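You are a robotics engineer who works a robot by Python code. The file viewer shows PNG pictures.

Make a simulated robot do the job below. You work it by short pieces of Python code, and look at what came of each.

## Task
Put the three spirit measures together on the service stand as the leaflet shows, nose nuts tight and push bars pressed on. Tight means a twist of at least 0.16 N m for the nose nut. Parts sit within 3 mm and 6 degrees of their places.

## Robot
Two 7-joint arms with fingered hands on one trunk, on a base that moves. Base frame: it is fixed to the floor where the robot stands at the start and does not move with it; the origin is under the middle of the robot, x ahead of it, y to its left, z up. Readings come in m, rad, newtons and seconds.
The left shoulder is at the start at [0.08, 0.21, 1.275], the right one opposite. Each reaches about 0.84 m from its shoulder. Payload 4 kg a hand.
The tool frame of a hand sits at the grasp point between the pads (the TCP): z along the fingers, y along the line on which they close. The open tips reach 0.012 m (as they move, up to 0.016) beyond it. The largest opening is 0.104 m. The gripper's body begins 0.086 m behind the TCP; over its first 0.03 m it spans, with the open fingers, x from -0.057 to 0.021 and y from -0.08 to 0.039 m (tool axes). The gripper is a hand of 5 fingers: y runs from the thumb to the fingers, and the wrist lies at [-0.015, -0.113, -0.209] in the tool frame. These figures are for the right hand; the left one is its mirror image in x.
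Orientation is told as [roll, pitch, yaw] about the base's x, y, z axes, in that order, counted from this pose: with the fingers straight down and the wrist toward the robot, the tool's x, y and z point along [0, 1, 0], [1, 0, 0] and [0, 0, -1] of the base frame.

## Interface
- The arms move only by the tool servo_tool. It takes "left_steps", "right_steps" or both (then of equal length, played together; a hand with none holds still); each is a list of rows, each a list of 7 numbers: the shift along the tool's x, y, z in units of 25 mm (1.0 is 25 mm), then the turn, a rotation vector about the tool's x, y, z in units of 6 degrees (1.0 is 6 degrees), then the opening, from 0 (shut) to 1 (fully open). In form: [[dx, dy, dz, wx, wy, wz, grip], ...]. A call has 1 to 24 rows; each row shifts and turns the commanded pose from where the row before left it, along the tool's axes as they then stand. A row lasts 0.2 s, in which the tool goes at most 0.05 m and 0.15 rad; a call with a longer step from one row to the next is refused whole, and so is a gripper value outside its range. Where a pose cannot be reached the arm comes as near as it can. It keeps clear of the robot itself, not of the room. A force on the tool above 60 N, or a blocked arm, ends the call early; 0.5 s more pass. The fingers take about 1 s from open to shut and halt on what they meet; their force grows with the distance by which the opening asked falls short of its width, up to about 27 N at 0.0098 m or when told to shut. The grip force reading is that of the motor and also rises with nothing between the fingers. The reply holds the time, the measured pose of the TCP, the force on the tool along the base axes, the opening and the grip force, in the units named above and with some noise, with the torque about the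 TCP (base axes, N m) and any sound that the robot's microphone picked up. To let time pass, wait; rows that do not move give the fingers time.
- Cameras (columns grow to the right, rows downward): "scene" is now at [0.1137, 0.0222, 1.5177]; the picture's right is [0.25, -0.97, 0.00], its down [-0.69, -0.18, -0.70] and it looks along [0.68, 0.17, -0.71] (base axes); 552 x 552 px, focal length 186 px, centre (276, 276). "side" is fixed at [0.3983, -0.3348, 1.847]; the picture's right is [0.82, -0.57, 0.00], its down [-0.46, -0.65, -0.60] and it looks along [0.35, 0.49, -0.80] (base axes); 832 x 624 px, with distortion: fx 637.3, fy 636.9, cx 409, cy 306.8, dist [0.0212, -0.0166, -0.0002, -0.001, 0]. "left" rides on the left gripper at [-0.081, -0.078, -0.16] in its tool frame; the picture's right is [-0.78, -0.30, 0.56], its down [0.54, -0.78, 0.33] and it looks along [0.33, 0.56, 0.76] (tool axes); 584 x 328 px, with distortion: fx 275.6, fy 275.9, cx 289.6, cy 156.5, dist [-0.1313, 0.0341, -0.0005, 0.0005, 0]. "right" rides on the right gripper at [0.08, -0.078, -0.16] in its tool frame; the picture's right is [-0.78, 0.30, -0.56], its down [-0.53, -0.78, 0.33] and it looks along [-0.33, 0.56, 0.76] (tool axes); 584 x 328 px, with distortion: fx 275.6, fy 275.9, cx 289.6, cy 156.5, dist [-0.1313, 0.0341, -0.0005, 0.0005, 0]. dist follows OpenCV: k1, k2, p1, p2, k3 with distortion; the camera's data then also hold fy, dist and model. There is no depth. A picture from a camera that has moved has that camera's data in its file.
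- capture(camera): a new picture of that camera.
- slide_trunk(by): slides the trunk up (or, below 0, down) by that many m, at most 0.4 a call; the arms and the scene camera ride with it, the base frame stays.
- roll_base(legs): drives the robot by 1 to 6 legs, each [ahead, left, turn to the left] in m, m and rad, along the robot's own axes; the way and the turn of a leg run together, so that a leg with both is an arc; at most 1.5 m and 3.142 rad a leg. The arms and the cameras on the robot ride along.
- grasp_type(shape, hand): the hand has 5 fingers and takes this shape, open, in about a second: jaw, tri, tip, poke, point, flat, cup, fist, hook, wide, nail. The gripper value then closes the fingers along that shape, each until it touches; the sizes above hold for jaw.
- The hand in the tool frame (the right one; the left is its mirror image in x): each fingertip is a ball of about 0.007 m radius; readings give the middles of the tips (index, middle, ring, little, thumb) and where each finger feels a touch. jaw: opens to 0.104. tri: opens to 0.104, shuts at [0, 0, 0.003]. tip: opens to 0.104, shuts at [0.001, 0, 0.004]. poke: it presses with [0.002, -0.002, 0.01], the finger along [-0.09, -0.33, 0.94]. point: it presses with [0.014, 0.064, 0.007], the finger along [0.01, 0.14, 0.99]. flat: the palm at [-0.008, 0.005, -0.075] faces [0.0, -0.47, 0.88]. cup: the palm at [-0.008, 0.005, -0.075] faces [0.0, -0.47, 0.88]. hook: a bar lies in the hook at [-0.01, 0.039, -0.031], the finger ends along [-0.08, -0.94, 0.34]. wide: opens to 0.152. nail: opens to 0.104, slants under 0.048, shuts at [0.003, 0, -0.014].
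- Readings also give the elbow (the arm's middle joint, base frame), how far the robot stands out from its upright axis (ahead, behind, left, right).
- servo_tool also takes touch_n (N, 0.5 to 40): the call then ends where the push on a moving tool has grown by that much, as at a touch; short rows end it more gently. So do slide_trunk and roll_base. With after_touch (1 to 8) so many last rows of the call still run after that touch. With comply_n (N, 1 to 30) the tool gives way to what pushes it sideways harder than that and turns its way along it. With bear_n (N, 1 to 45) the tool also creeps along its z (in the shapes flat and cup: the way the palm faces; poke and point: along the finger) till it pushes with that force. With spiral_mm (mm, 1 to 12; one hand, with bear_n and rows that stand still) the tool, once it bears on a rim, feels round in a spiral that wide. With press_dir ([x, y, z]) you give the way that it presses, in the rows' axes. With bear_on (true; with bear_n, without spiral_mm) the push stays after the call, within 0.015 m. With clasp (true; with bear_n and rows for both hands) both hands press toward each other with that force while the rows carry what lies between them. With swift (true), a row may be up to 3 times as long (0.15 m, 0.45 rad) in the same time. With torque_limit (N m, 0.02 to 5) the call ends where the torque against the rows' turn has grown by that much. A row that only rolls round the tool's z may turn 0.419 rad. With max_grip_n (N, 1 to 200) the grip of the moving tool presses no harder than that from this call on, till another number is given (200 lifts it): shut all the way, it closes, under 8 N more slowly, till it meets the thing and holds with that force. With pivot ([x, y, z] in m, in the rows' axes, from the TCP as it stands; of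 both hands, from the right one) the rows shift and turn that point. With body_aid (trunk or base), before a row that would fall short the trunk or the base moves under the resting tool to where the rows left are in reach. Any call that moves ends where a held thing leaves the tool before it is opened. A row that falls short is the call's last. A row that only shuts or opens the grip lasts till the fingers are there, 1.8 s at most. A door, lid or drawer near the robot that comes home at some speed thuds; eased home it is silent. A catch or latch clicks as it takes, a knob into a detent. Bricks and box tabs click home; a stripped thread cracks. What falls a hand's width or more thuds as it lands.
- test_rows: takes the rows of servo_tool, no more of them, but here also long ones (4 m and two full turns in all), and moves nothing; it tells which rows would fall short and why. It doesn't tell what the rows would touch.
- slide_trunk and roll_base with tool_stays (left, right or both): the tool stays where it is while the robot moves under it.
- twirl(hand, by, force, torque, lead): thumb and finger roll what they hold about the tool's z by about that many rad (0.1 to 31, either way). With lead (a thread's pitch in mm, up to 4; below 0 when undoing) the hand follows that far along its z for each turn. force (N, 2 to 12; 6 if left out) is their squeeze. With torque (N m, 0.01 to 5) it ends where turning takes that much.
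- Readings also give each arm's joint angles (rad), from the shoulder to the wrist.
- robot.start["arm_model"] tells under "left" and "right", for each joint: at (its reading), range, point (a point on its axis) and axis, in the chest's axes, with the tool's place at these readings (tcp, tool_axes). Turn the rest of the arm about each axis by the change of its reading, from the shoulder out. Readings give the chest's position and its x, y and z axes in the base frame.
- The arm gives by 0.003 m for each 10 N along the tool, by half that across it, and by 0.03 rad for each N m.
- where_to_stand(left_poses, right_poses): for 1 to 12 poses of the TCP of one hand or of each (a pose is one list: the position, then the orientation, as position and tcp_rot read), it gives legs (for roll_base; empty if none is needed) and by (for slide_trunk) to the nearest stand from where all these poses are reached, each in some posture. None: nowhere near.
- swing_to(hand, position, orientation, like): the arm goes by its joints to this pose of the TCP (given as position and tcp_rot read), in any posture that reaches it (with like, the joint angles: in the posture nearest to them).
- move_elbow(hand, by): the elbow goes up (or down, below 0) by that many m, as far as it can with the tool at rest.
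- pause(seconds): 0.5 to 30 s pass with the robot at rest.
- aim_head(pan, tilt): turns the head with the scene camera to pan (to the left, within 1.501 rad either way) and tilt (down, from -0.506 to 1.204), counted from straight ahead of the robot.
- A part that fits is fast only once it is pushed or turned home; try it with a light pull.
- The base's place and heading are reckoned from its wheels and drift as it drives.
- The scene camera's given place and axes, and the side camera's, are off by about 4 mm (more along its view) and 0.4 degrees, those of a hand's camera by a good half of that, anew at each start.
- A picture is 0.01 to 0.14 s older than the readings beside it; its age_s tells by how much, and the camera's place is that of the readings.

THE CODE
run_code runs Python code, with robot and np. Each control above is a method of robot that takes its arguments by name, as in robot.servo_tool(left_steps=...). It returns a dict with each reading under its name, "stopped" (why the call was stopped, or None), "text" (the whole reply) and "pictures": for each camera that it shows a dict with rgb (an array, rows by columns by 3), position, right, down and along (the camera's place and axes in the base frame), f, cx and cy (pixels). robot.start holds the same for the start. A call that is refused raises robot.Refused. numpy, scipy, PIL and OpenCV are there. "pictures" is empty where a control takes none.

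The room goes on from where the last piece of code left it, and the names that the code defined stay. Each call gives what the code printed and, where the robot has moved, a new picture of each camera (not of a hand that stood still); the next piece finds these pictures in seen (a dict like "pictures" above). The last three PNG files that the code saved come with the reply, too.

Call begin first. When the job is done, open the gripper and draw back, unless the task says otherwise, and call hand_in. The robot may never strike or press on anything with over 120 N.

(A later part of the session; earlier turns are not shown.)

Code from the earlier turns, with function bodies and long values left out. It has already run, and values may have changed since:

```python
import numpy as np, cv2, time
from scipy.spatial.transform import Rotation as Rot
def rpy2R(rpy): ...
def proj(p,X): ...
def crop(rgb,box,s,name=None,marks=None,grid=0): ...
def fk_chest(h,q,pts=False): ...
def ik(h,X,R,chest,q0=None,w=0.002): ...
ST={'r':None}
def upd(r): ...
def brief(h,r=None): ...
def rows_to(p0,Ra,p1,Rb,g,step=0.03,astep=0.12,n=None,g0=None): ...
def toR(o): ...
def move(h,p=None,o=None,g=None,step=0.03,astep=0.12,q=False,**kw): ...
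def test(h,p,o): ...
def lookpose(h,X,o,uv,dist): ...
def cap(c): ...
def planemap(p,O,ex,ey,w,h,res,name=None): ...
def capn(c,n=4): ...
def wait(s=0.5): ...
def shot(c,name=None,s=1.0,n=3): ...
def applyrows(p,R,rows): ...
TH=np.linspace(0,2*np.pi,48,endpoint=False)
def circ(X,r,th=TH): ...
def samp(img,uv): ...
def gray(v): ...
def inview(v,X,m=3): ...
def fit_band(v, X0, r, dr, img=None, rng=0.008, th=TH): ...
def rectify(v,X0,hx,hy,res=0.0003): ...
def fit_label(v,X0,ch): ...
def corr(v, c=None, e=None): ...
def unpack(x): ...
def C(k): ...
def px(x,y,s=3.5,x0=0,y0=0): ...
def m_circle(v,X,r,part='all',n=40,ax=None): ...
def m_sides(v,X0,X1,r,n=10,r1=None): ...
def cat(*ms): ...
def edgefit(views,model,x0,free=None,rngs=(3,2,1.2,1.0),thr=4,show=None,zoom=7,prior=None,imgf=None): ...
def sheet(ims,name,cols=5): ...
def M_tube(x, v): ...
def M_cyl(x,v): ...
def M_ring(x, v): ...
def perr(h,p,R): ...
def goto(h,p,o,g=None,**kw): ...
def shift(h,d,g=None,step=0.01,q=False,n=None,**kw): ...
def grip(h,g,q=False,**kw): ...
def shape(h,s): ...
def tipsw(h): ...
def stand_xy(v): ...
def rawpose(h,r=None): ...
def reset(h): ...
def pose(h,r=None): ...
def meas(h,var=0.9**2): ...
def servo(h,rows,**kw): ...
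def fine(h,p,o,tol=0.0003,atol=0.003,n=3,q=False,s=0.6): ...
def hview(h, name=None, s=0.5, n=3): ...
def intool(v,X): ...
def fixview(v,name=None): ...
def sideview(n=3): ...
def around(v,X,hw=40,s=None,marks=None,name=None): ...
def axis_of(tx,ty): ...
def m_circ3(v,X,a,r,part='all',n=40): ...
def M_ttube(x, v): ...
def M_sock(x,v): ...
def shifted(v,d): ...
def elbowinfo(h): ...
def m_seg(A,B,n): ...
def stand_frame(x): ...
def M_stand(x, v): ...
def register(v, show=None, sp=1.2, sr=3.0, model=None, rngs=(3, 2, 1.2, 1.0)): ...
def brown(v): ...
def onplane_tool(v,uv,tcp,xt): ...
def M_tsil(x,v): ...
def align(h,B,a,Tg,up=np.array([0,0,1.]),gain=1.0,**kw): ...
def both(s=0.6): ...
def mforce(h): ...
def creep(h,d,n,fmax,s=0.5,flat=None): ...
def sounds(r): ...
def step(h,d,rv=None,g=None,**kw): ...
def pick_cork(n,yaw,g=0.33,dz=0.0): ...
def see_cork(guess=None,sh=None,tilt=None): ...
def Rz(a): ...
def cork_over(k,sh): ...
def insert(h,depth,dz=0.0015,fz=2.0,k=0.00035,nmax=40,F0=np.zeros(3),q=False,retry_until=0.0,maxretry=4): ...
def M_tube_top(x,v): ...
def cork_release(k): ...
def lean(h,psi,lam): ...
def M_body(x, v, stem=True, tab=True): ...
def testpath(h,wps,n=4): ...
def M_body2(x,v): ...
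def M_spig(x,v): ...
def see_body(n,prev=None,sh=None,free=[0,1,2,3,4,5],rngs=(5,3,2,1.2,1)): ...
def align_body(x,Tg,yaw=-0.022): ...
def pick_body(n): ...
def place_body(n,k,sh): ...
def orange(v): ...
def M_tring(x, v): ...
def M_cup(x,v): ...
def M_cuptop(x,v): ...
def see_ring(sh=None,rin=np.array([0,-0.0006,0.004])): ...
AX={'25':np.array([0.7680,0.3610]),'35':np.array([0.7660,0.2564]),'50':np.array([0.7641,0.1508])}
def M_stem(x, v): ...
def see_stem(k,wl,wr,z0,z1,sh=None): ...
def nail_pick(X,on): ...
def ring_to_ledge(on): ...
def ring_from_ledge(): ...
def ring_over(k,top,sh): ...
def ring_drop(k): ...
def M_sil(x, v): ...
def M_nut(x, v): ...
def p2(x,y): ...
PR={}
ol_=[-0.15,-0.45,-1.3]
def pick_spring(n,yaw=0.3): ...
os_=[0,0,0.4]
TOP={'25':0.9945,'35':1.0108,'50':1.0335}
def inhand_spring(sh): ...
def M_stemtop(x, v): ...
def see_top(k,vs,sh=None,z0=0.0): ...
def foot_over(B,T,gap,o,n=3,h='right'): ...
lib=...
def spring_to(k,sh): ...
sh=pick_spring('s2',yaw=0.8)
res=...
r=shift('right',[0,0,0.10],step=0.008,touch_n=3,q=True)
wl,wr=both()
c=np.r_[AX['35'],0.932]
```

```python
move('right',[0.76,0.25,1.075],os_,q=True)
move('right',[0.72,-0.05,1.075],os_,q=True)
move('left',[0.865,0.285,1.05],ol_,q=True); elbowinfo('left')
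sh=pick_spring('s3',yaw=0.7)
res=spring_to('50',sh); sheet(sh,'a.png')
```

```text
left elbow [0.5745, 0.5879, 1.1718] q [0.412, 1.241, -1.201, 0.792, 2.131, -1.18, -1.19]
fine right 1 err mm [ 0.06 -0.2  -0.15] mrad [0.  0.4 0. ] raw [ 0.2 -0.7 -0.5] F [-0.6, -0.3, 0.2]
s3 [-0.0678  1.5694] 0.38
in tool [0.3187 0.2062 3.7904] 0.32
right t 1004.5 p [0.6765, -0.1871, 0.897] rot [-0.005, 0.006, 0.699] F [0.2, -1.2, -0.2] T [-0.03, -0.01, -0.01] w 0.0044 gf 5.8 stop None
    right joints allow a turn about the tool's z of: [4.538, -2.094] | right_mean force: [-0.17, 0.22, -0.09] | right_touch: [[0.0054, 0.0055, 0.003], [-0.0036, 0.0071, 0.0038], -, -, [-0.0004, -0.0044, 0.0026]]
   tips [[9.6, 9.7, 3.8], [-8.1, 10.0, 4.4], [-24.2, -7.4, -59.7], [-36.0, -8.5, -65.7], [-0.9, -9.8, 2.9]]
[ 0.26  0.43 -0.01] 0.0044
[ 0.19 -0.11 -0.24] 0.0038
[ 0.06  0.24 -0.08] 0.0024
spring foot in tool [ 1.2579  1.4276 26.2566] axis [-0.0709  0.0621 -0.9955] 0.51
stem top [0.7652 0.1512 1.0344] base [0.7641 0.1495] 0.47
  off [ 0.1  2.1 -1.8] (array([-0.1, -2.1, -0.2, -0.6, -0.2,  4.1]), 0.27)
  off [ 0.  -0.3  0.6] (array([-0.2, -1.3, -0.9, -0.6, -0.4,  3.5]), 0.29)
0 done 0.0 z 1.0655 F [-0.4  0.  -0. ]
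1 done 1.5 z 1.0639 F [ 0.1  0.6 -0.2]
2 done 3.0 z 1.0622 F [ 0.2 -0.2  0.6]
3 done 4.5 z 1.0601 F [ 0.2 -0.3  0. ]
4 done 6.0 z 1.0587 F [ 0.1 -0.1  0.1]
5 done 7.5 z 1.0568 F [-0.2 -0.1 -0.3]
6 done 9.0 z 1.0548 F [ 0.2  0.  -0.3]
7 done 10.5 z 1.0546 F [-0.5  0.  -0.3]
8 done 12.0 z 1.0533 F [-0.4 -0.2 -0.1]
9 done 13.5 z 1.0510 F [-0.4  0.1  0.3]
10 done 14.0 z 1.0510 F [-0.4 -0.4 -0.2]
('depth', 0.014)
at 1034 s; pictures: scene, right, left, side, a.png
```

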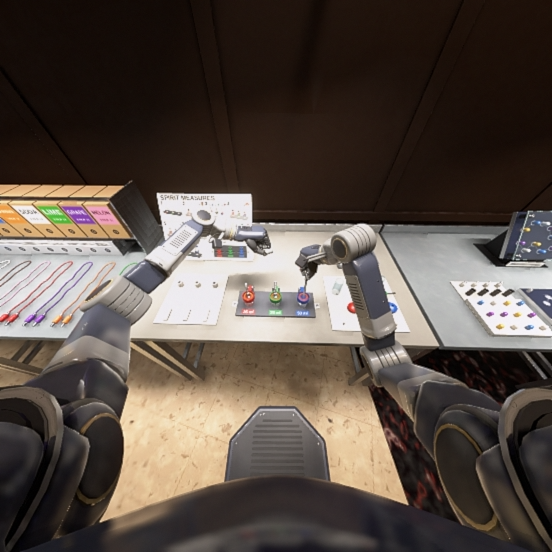

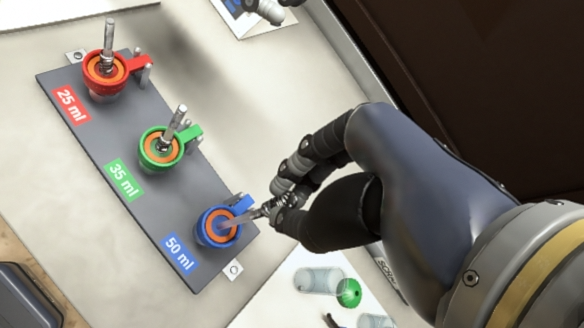

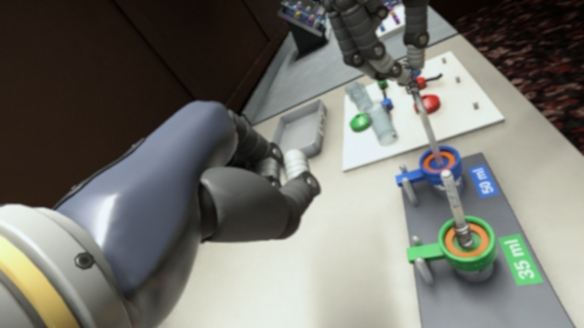

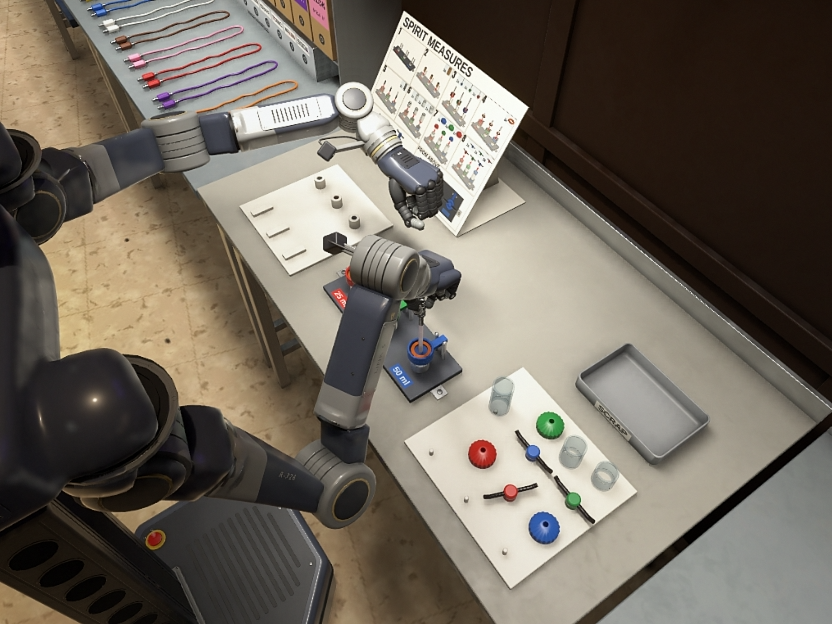

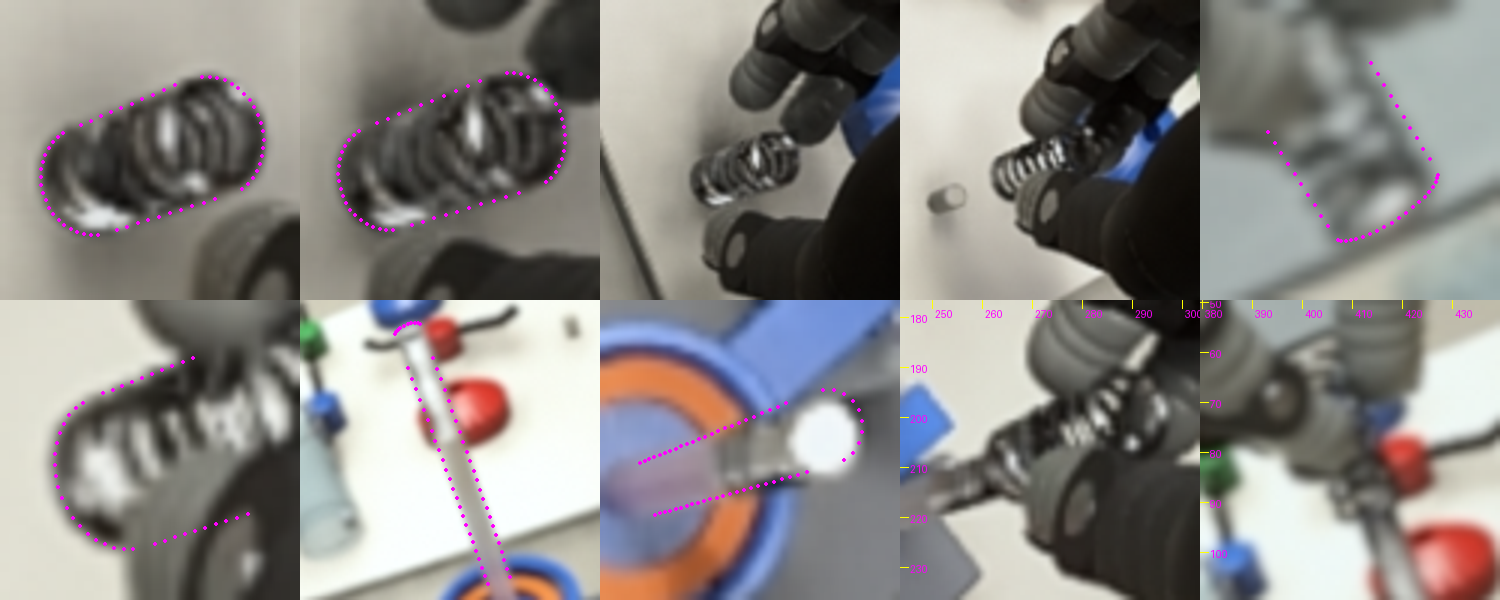

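```python
res=insert('right',0.084,dz=0.004,fz=1.3,q=True); print(res,rawpose('right')[0],mforce('right'))
if res[0]=='depth':
    res=insert('right',0.004,dz=0.001,fz=0.9); print(res)
r=grip('right',0.2,q=True); print(sounds(r)); wait(0.5)
r=shift('right',[0,0,0.10],step=0.008,touch_n=3,q=True); print(r['stopped'])
wl,wr=both(); c=np.r_[AX['50'],0.932]
sheet([around(wr,c,35),around(wl,c,35),around(sideview(),c,20)],'a.png')
```

```text
('depth', 0.084) [0.7654 0.1525 0.967 ] [-0.21 -0.1  -0.57]
0 done 0.0 z 0.9670 F [-0.4  0.1  0.1]
1 done 1.0 z 0.9663 F [ 0.1 -0.2  0. ]
2 done 2.0 z 0.9657 F [ 0.1 -0.1  0.2]
3 done 3.0 z 0.9641 F [ 0.5 -0.3 -0. ]
4 done 4.0 z 0.9627 F [-0.1  0.3  0.5]
('depth', 0.004)
[]
None
at 1068 s; pictures: scene, right, side, a.png
```

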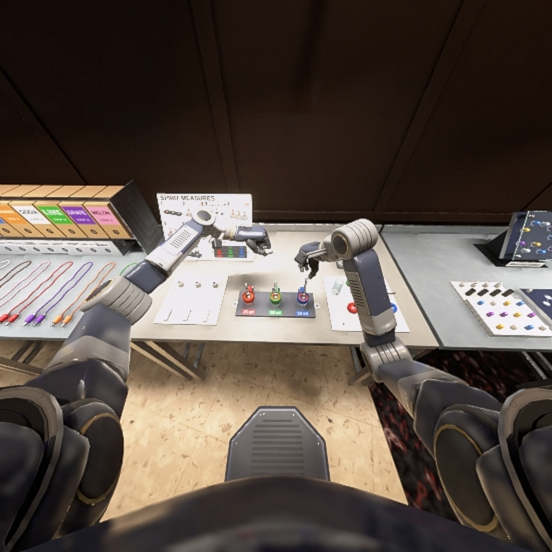

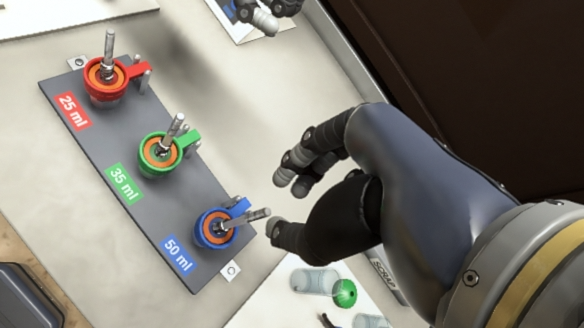

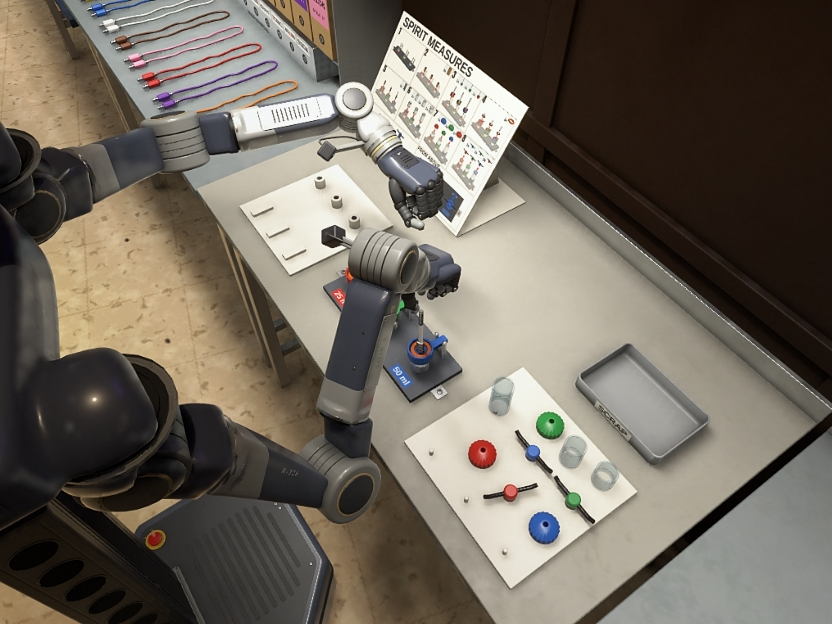

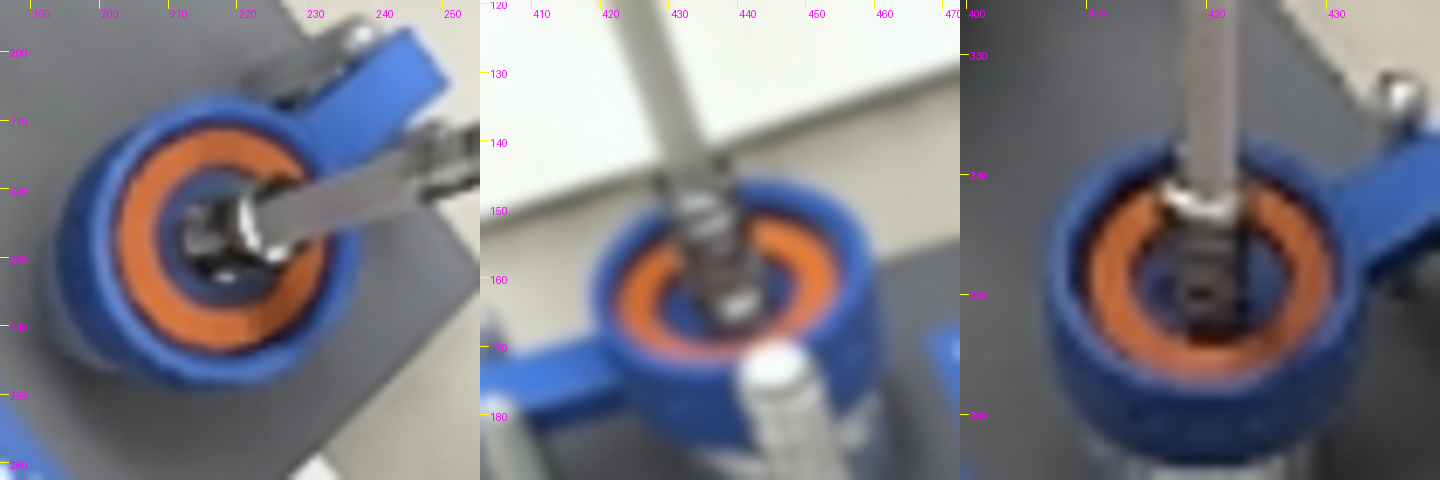

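```python
lib=r'''
GH={'g50':0.072,'g35':0.049,'g25':0.033}
def M_glass(x,v): # x,y,zbot,r,H
    b=np.array(x[:3]);t=b+[0,0,x[4]]
    return cat(m_sides(v,b,t,x[3],n=12),m_circle(v,b,x[3],'front'))
def pick_glass(n,yaw=0.3):
    X=PR[n]; o=[0,0,yaw]; R=rpy2R(o); top=0.8685+GH[n]
    move('right',[X[0],X[1],1.02],o,g=0.47,q=True)
    goto('right',[X[0],X[1],top+0.03],o,step=0.02)
    v=hview('right'); sh=[]
    x,e=edgefit([v],M_glass,[*X[:2],0.8685,0.018,GH[n]],free=[0,1],show=sh,rngs=(5,3,2,1.2)); print(n,(x[:2]-X[:2])*1000,e)
    assert np.linalg.norm(x[:2]-X[:2])<0.005
    tgt=np.array([x[0],x[1],top-0.009+0.0036])-R@[0.0002,0.0,0]
    r=move('right',tgt,o,step=0.005,touch_n=3,q=True); assert not r['stopped']
    v1=hview('right')
    x,e=edgefit([v1],M_glass,x,free=[0,1],show=sh,rngs=(3,2,1.2)); t=intool(v1,[x[0],x[1],top-0.009]); print('in tool',t*1000,e)
    d=pose('right')[1]@(np.r_[t[:2],0]-[0.0002,0.0,0])
    if 0.0007<np.linalg.norm(d)<0.003: shift('right',d*0.8,q=True)
    grip('right',0.0,max_grip_n=7)
    for i in range(2):
        r=shift('right',[0,0,0.008],step=0.002,q=True); wait(0.5); F=mforce('right'); print(F,ST['r']['right_grip_width']); assert np.linalg.norm(F)<3
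    shift('right',[0,0,0.02],step=0.008,q=True)
    v3=hview('right')
    return sh+[crop(v,(200,140,350,290),2) for v in(v1,v3)]
'''
open('lib0.py','a').write(lib); exec(lib)
move('right',[0.78,0.08,1.07],os_,q=True)
sh=pick_glass('g50'); sheet(sh,'a.png')
```

```text
fine right 1 err mm [-0.1  -0.04  0.12] mrad [-0.8  1.   0.2] raw [-0.4 -0.2  0.5] F [0.1, 0.6, -0.1]
g50 [ 0.4343 -0.5572] 0.25
in tool [0.0462 0.5002 3.5642] 0.18
right t 1077.0 p [0.8261, 0.0048, 0.9351] rot [0.002, -0.003, 0.299] F [0.1, -0.2, -0.7] T [0.01, 0.0, -0.01] w 0.029 gf 7.1 stop None
    right joints allow a turn about the tool's z of: [2.793, -1.745] | right_mean force: [-0.25, 0.02, 0.14] | right_touch: [[0.0071, 0.0154, 0.0036], [-0.0064, 0.0164, 0.0042], -, -, [-0.0013, -0.0173, 0.0032]]
   tips [[9.7, 20.3, 3.9], [-8.7, 21.2, 4.4], [-24.8, -7.5, -59.9], [-36.2, -7.7, -65.2], [-0.1, -24.3, 2.9]]
[-0.08  0.28 -0.28] 0.0286
[ 0.03 -0.01 -0.59] 0.0286
at 1082 s; pictures: scene, right, side, a.png
```

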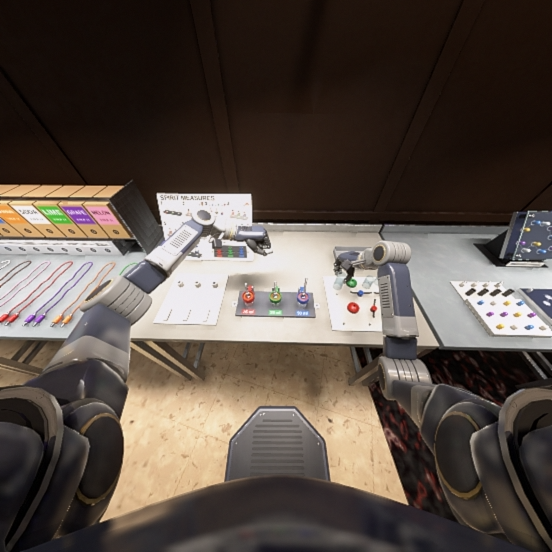

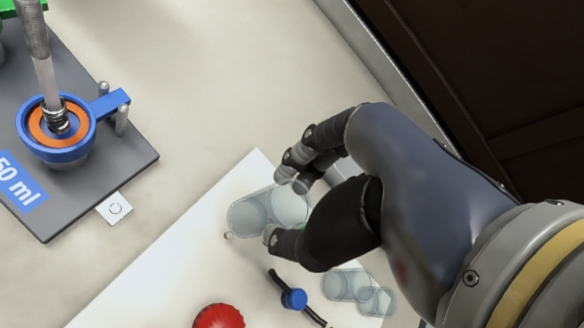

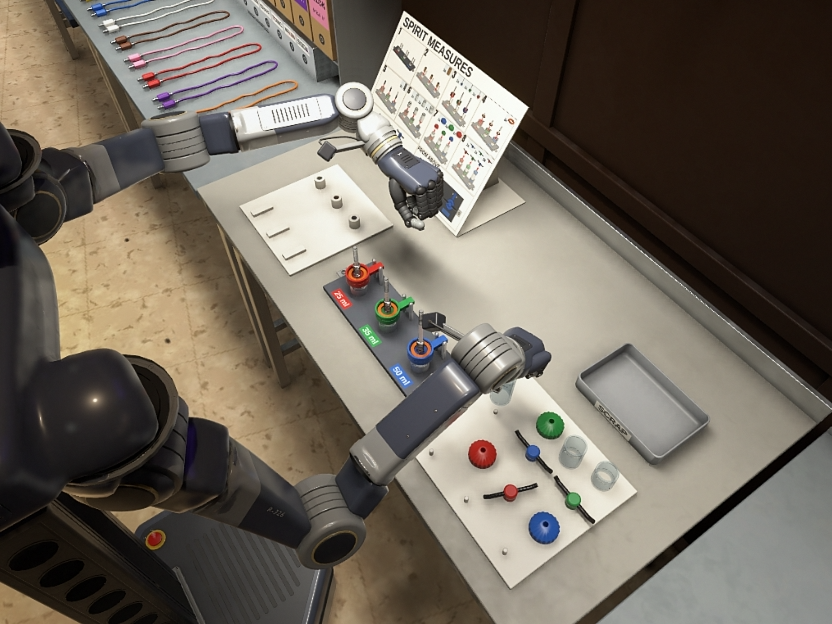

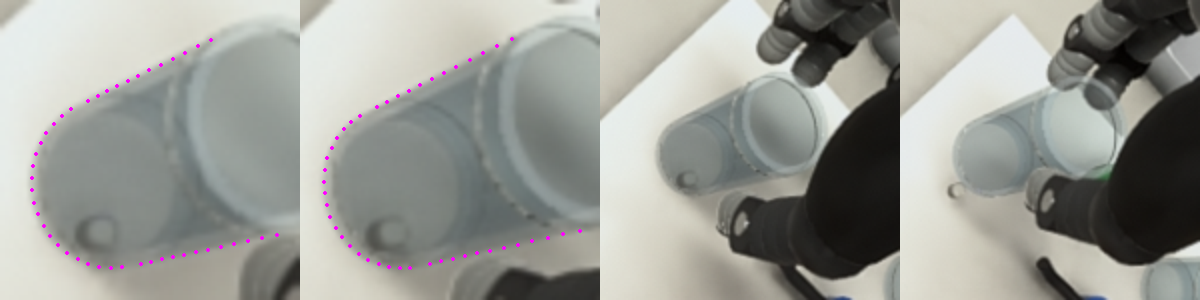

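```python
lib=r'''
def inhand_glass(n,sh):
    H=GH[n]; wl,wr=both(); p,R=wr['tcp']; zb=0.0036+H-0.009; b=p+R@[0.0002,0,zb]; a=-R[:,2]
    def pr(x):
        a=axis_of(x[3]*10,x[4]*10); g=intool(wr,x[:3]+a*(H-0.009)); return (g-[0.0002,0.0,0.0036])*1000/np.array([0.6,0.6,0.6])
    def M(x,v):
        b=np.array(x[:3]);a=axis_of(x[3]*10,x[4]*10)
        return cat(m_sides(v,b,b+a*(H-0.016),0.018,n=12),m_circ3(v,b,a,0.018,'front'))
    x,e=edgefit([wl,wr],M,[*b,a[0]/10,a[1]/10],show=sh,rngs=(3,2,1.5,1.2),prior=pr,thr=3)
    B=intool(wr,x[:3]); A=R.T@axis_of(x[3]*10,x[4]*10); print('glass foot in tool',B*1000,'axis',A,e)
    return B,A
def upright(o,A):
    R=toR(o); a=R@A; return Rot.from_rotvec(np.cross(a,[0,0,1.])).as_matrix()@R
'''
open('lib0.py','a').write(lib); exec(lib)
move('right',[0.85,0.06,1.04],os_,q=True,step=0.02)
move('right',[0.855,0.12,1.04],os_,q=True,step=0.02)
sh=[];B,A=inhand_glass('g50',sh); wl,wr=both(); T=see_top('50',[wl,wr],sh,z0=0.025)
y,e=edgefit([wl,wr],M_cuptop,[*AX['50'],0.9255],show=sh,rngs=(2,1.2,1)); print('cup',y,e); CUP=y
sheet(sh,'a.png',cols=6)
Rg=upright(os_,A); testpath('right',[([0.85,0.13,1.112],Rg),([0.764,0.151,1.112],Rg),([0.764,0.151,0.985],Rg)])
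```

```text
glass foot in tool [-1.0836 -0.7845 65.3212] axis [ 0.0099  0.0116 -0.9999] 0.47
stem top [0.766  0.1518 1.0342] base [0.7645 0.1517] 0.48
cup [0.7649 0.1514 0.9253] 0.36
every row is in reach
at 1086 s; pictures: scene, right, side, a.png
```

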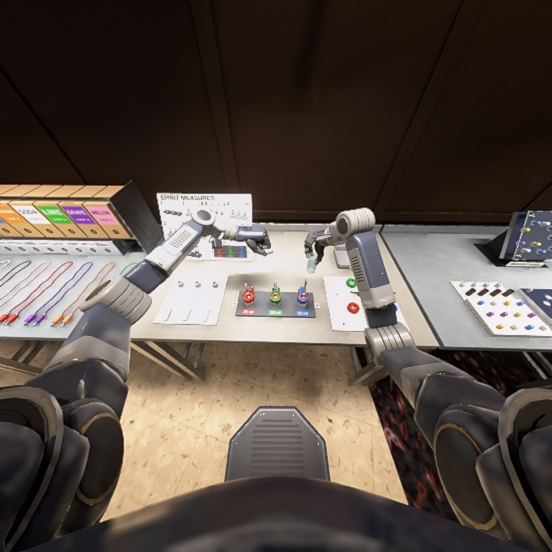

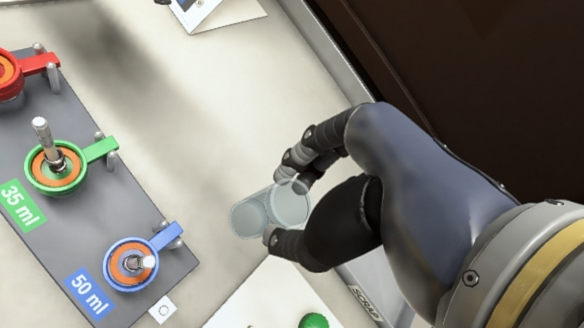

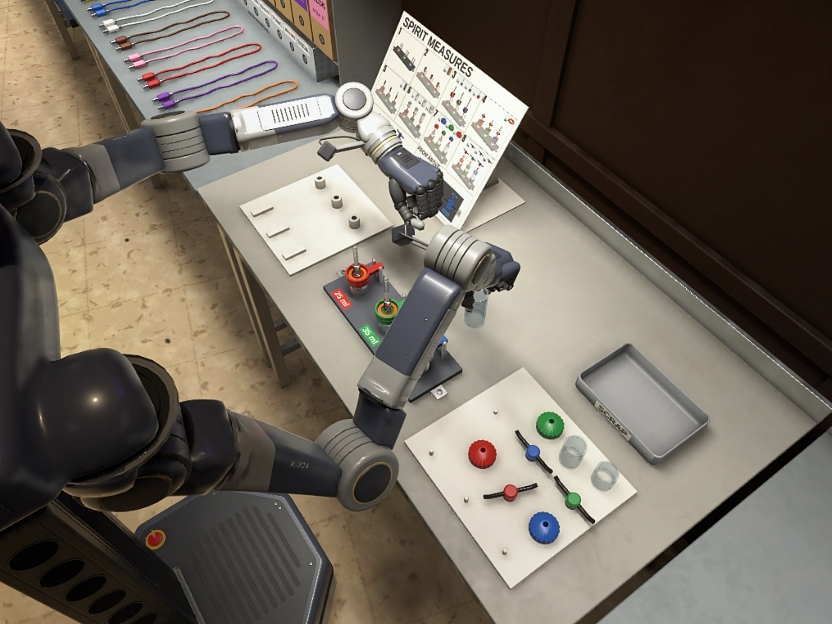

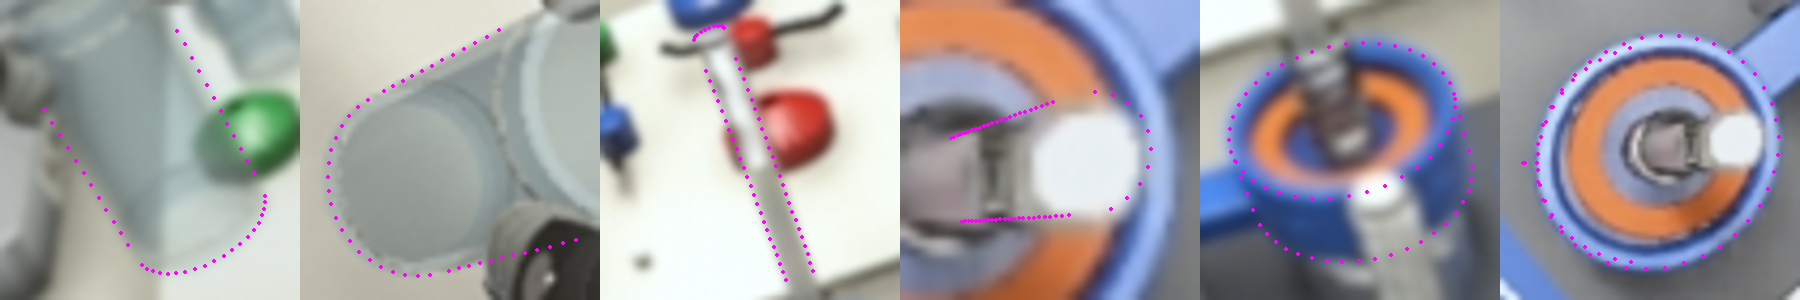

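```python
lib=r'''
def glass_on(k,n,B,A,CUP,sh):
    Rg=upright(os_,A); T=np.r_[CUP[:2],0.9255]; tg=T-Rg@B; zt=TOP[k]+0.012+B[2]
    p=pose('right')[0]; move('right',np.r_[p[:2],zt],Rg,q=True,step=0.02)
    move('right',np.r_[tg[:2],zt],Rg,q=True,step=0.015)
    r=move('right',tg+[0,0,0.02],Rg,q=True,step=0.005,touch_n=3); assert not r['stopped'],r['stopped']
    w=foot_over(B,T,0.003,Rg)
    wl,wr=both(); sh+=[around(v,T,35,s=6,marks=proj(v,circ(wr['tcp'][0]+wr['tcp'][1]@B,0.018,TH[::2]))) for v in(wr,wl)]
    res=insert('right',0.012,dz=0.001,fz=1.5,retry_until=0.006,F0=np.array([0,0,-0.3])); print(res)
    wl,wr=both(); p,R=wr['tcp']; print('foot',p+R@B)
    sh+=[around(v,T,35,s=6) for v in(wr,wl)]
    return res
'''
open('lib0.py','a').write(lib); exec(lib)
sh=[]; res=glass_on('50','g50',B,A,CUP,sh); sheet(sh,'a.png')
```

```text
off [-0.8 -0.2 -1.9] (array([ 0.2, -0.1, -0.2,  2.2, -7.1,  0.7]), 0.28)
  off [0.  0.6 0.9] (array([-0.1, -0.7, -0.8,  2.5, -6.5,  0.6]), 0.3)
  off [ 0.8 -0.   0.2] (array([-1.1, -0.5, -0.6,  2.3, -6.5,  0.6]), 0.3)
0 done 0.0 z 0.9952 F [0.1 0.  0. ]
1 done 1.0 z 0.9940 F [-0.1 -0.2  0.1]
2 done 2.0 z 0.9928 F [-0.4  0.  -0.3]
3 done 3.0 z 0.9924 F [ 0.2  0.  -0. ]
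4 done 4.0 z 0.9901 F [-0.2 -0.1 -0.1]
5 done 5.0 z 0.9909 F [ 0.6 -0.2 -0. ]
6 done 6.0 z 0.9904 F [0.6 0.1 1.4]
7 done 7.0 z 0.9892 F [-0.1  0.3  3.1]
('force', 0.007)
foot [0.7653 0.1517 0.9229]
at 1107 s; pictures: scene, right, side, a.png
```

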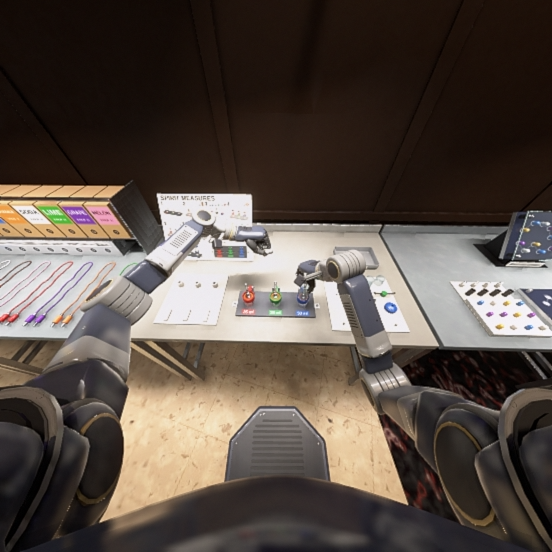

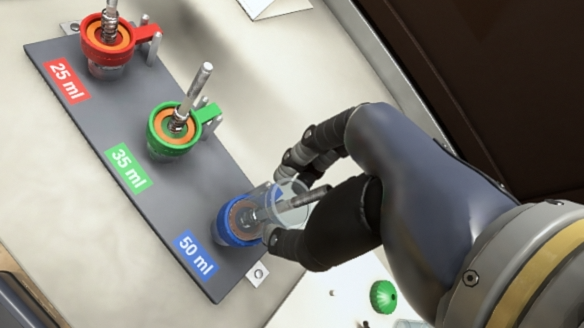

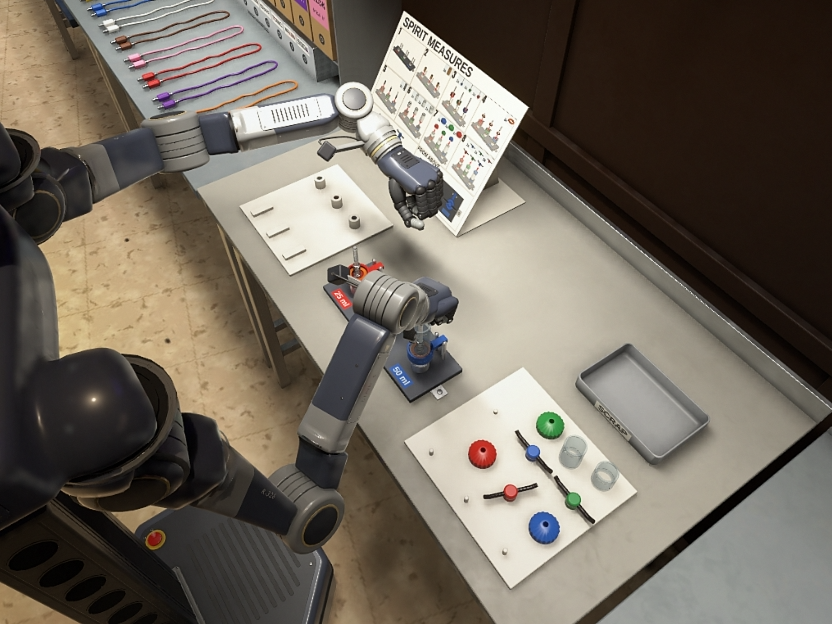

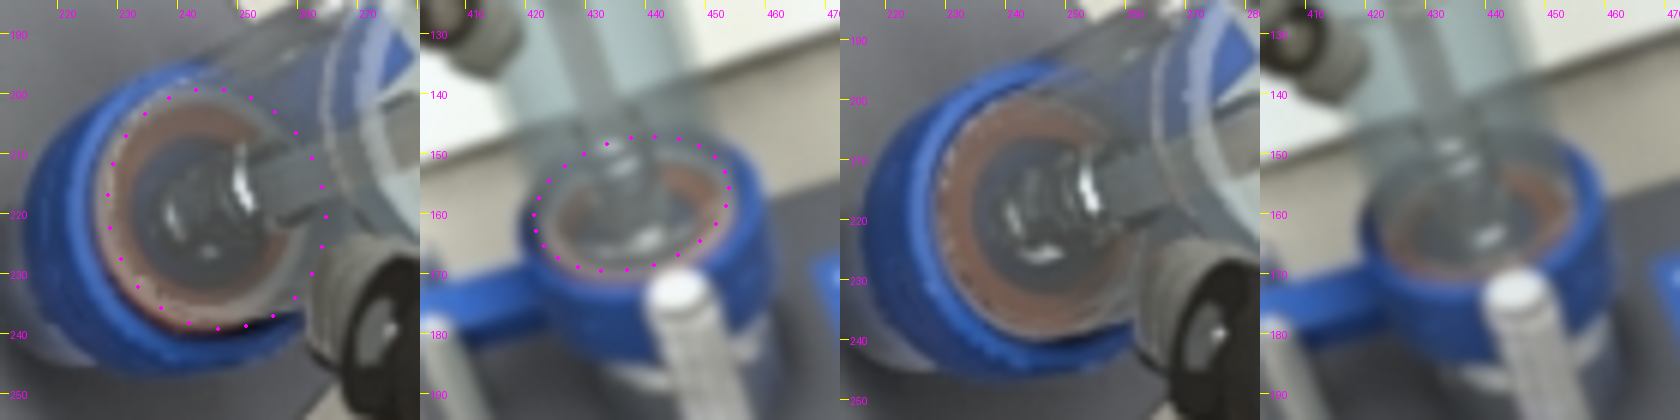

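```python
lib=r'''
def glass_release(k,n,sh):
    step('right',[0,0,0.001]); wait(0.5); r=grip('right',0.45,q=True); print(sounds(r))
    r=shift('right',[0,0,0.075],step=0.008,touch_n=3,q=True); assert not r['stopped']
    wl,wr=both(); H=GH[n]
    def M(x,v):
        b=np.array(x[:3]);a=axis_of(x[3]*10,x[4]*10)
        return cat(m_sides(v,b+a*0.012,b+a*H,0.018,n=12),m_circ3(v,b+a*H,a,0.018,'all'))
    x,e=edgefit([wl,wr],M,[*AX[k],0.9215,0,0],show=sh,rngs=(2.5,2,1.5,1.2),thr=3); print('glass foot',x[:3],'tilt',np.degrees(x[3:]*10),e)
    c=np.r_[AX[k],0.9215+H/2]; sh+=[around(wr,c,50,s=6),around(wl,c,50,s=6),around(sideview(),c,25,s=12)]
'''
open('lib0.py','a').write(lib); exec(lib)
sh=[]; glass_release('50','g50',sh); sheet(sh[:2],'a.png'); sheet(sh[2:],'b.png')
```

```text
[]
glass foot [0.7645 0.1545 0.9223] tilt [ 0.1745 -3.4896] 0.43
at 1113 s; pictures: scene, right, side, a.png, b.png
```

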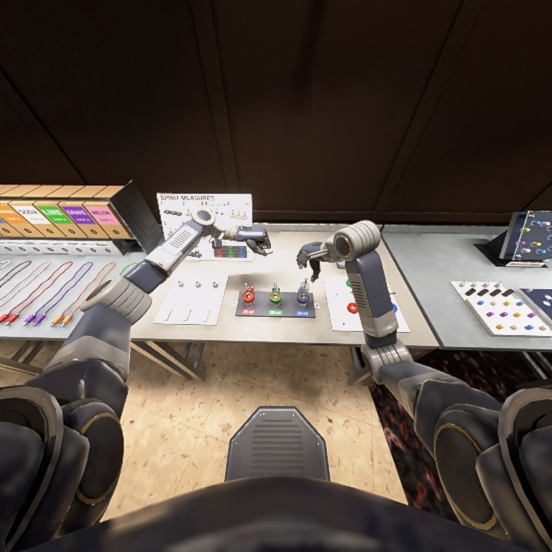

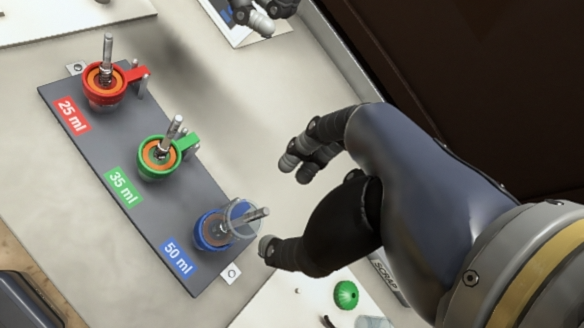

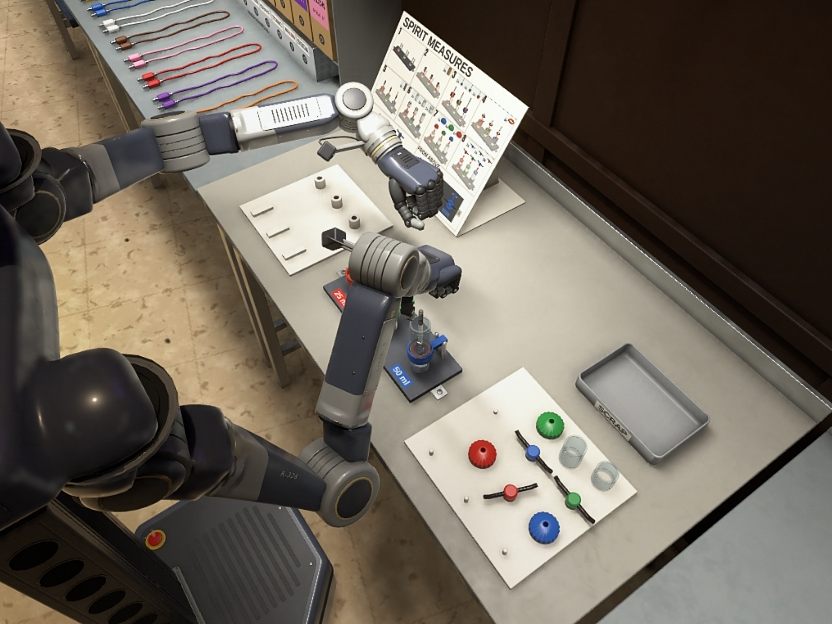

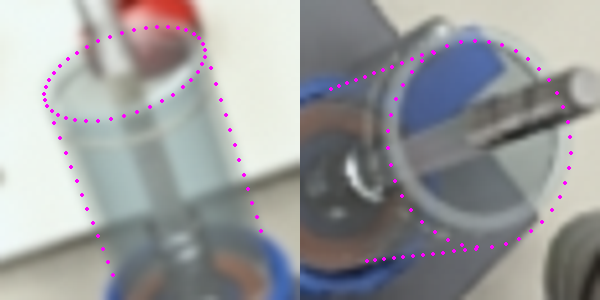

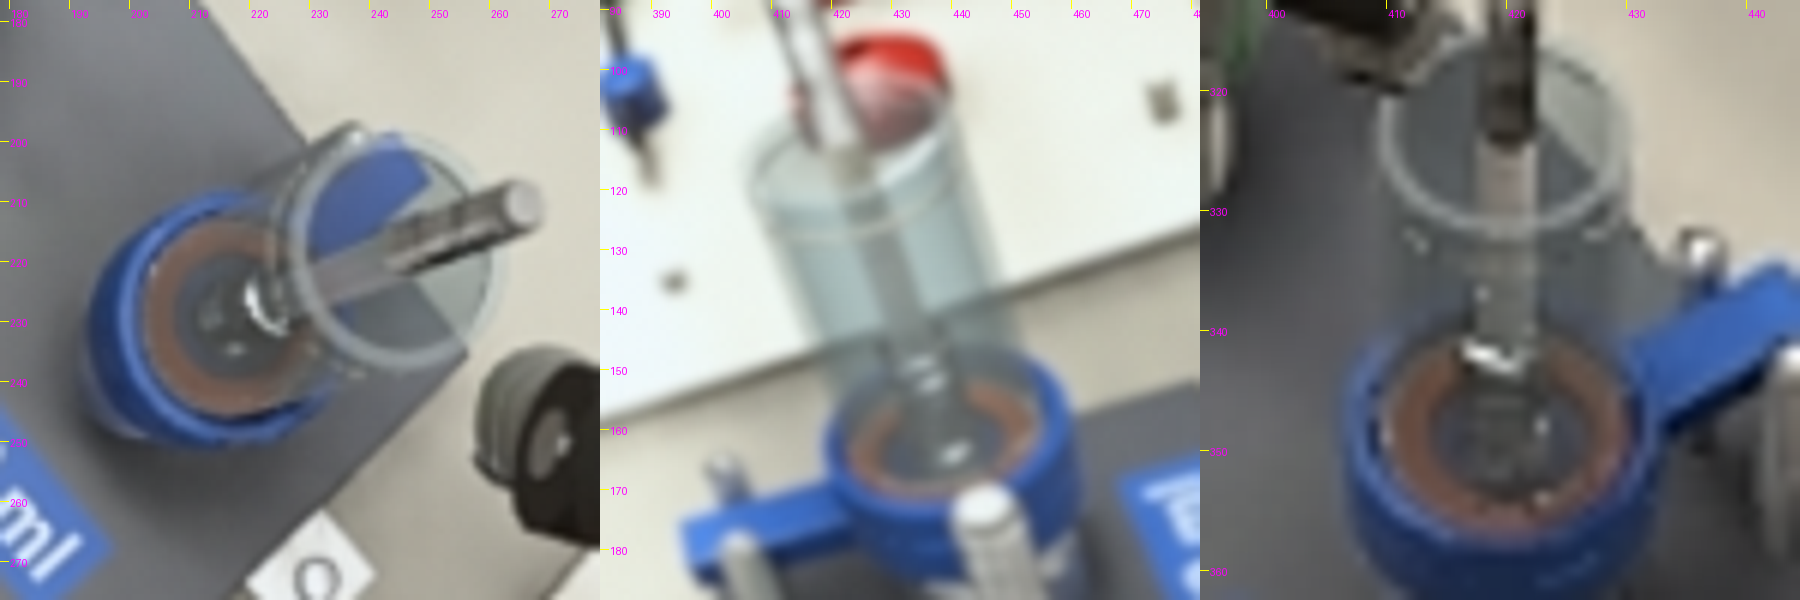

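```python
import inspect
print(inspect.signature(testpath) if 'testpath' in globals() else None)
r=move('right',[0.765,0.151,1.085],os_,q=True,step=0.01)
r=move('right',[0.80,0.0,1.085],os_,q=True,step=0.025); print(r['stopped'])
r=move('left',[0.865,0.39,1.05],ol_,q=True,step=0.02); print(r['stopped'])
r=move('left',[0.865,0.39,1.03],ol_,q=True,step=0.02); print(r['stopped'])
sh=pick_glass('g35')
sheet(sh,'a.png')
brief('right')
```

```text
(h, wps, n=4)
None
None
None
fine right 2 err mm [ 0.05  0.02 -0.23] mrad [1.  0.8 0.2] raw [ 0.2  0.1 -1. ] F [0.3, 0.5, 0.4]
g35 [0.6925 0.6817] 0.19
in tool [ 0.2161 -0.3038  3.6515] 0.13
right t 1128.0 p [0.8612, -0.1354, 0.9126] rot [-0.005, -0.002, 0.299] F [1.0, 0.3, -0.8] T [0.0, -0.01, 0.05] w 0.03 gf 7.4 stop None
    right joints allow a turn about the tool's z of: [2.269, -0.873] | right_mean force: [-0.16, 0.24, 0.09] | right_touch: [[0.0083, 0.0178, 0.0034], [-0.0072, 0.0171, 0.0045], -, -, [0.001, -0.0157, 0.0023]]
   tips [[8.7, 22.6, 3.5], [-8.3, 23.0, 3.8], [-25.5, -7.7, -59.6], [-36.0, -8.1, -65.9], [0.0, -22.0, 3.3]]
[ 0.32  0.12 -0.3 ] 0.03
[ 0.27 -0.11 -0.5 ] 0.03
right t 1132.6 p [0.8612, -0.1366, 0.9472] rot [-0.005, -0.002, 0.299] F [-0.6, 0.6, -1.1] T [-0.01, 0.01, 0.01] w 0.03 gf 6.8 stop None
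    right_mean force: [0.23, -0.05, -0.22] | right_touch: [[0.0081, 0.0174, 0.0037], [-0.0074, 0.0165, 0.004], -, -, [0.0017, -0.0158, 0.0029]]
at 1133 s; pictures: scene, right, left, side, a.png
```

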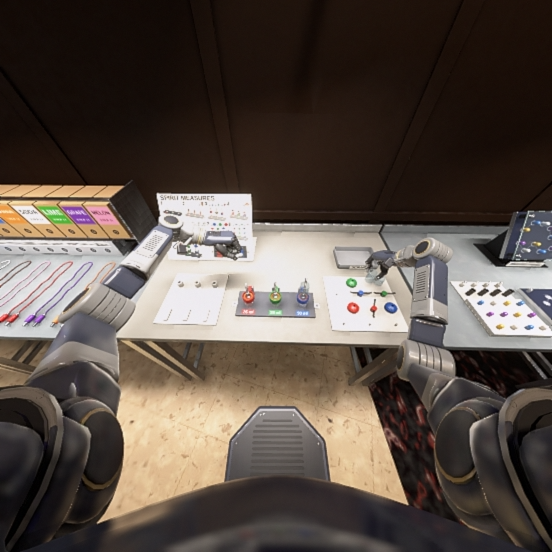

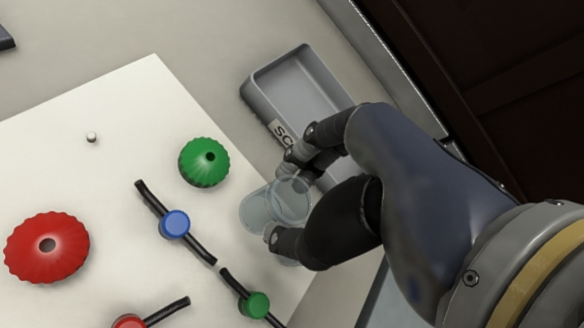

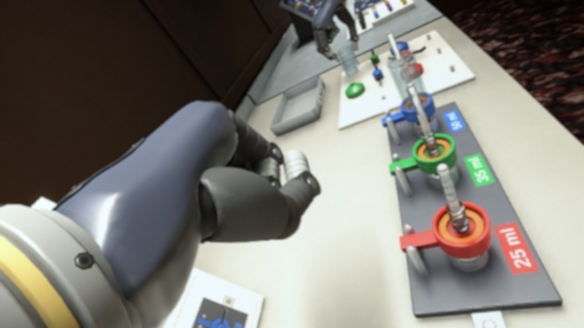

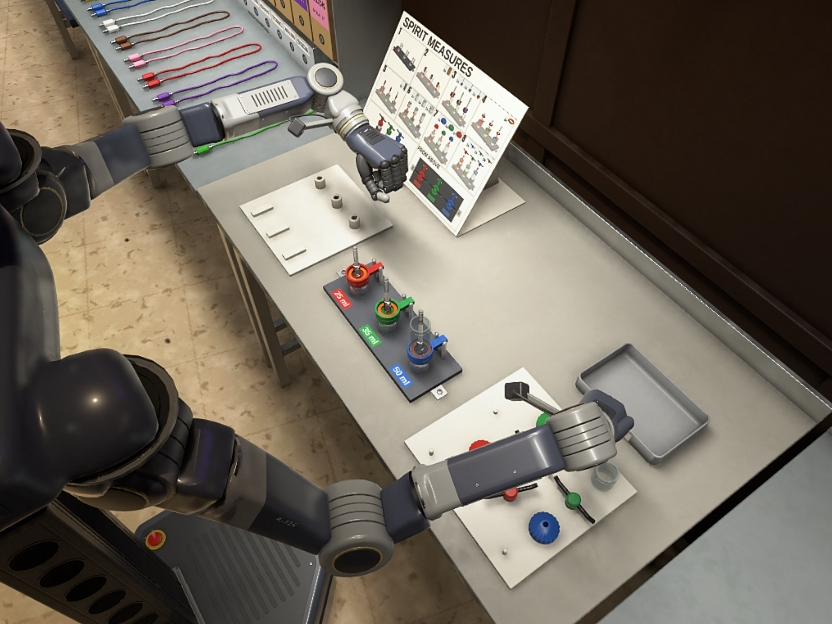

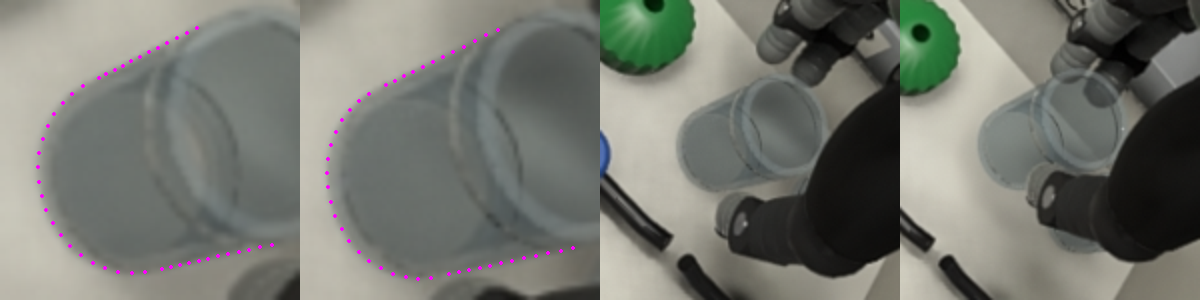

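```python
k='35';n='g35'
r=move('right',[0.855,-0.12,1.03],os_,q=True,step=0.02); assert not r['stopped']
r=move('right',[0.84,0.0,1.085],os_,q=True,step=0.02); assert not r['stopped']
r=move('right',[0.85,AX[k][1]-0.03,1.085],os_,q=True,step=0.02); assert not r['stopped']
r=move('right',[0.855,AX[k][1]-0.03,1.02],os_,q=True,step=0.015,touch_n=4); assert not r['stopped']
sh=[]
B,A=inhand_glass(n,sh)
wl,wr=both(); CUP,e=edgefit([wl,wr],M_cuptop,[*AX[k],0.9255],rngs=(2,1.2,1),show=sh); print(CUP,e)
sheet(sh,'a.png')
```

```text
glass foot in tool [ 1.8876 -0.5166 40.6176] axis [-0.038   0.015  -0.9992] 0.65
[0.7669 0.2568 0.9272] 0.33
at 1144 s; pictures: scene, right, side, a.png
```

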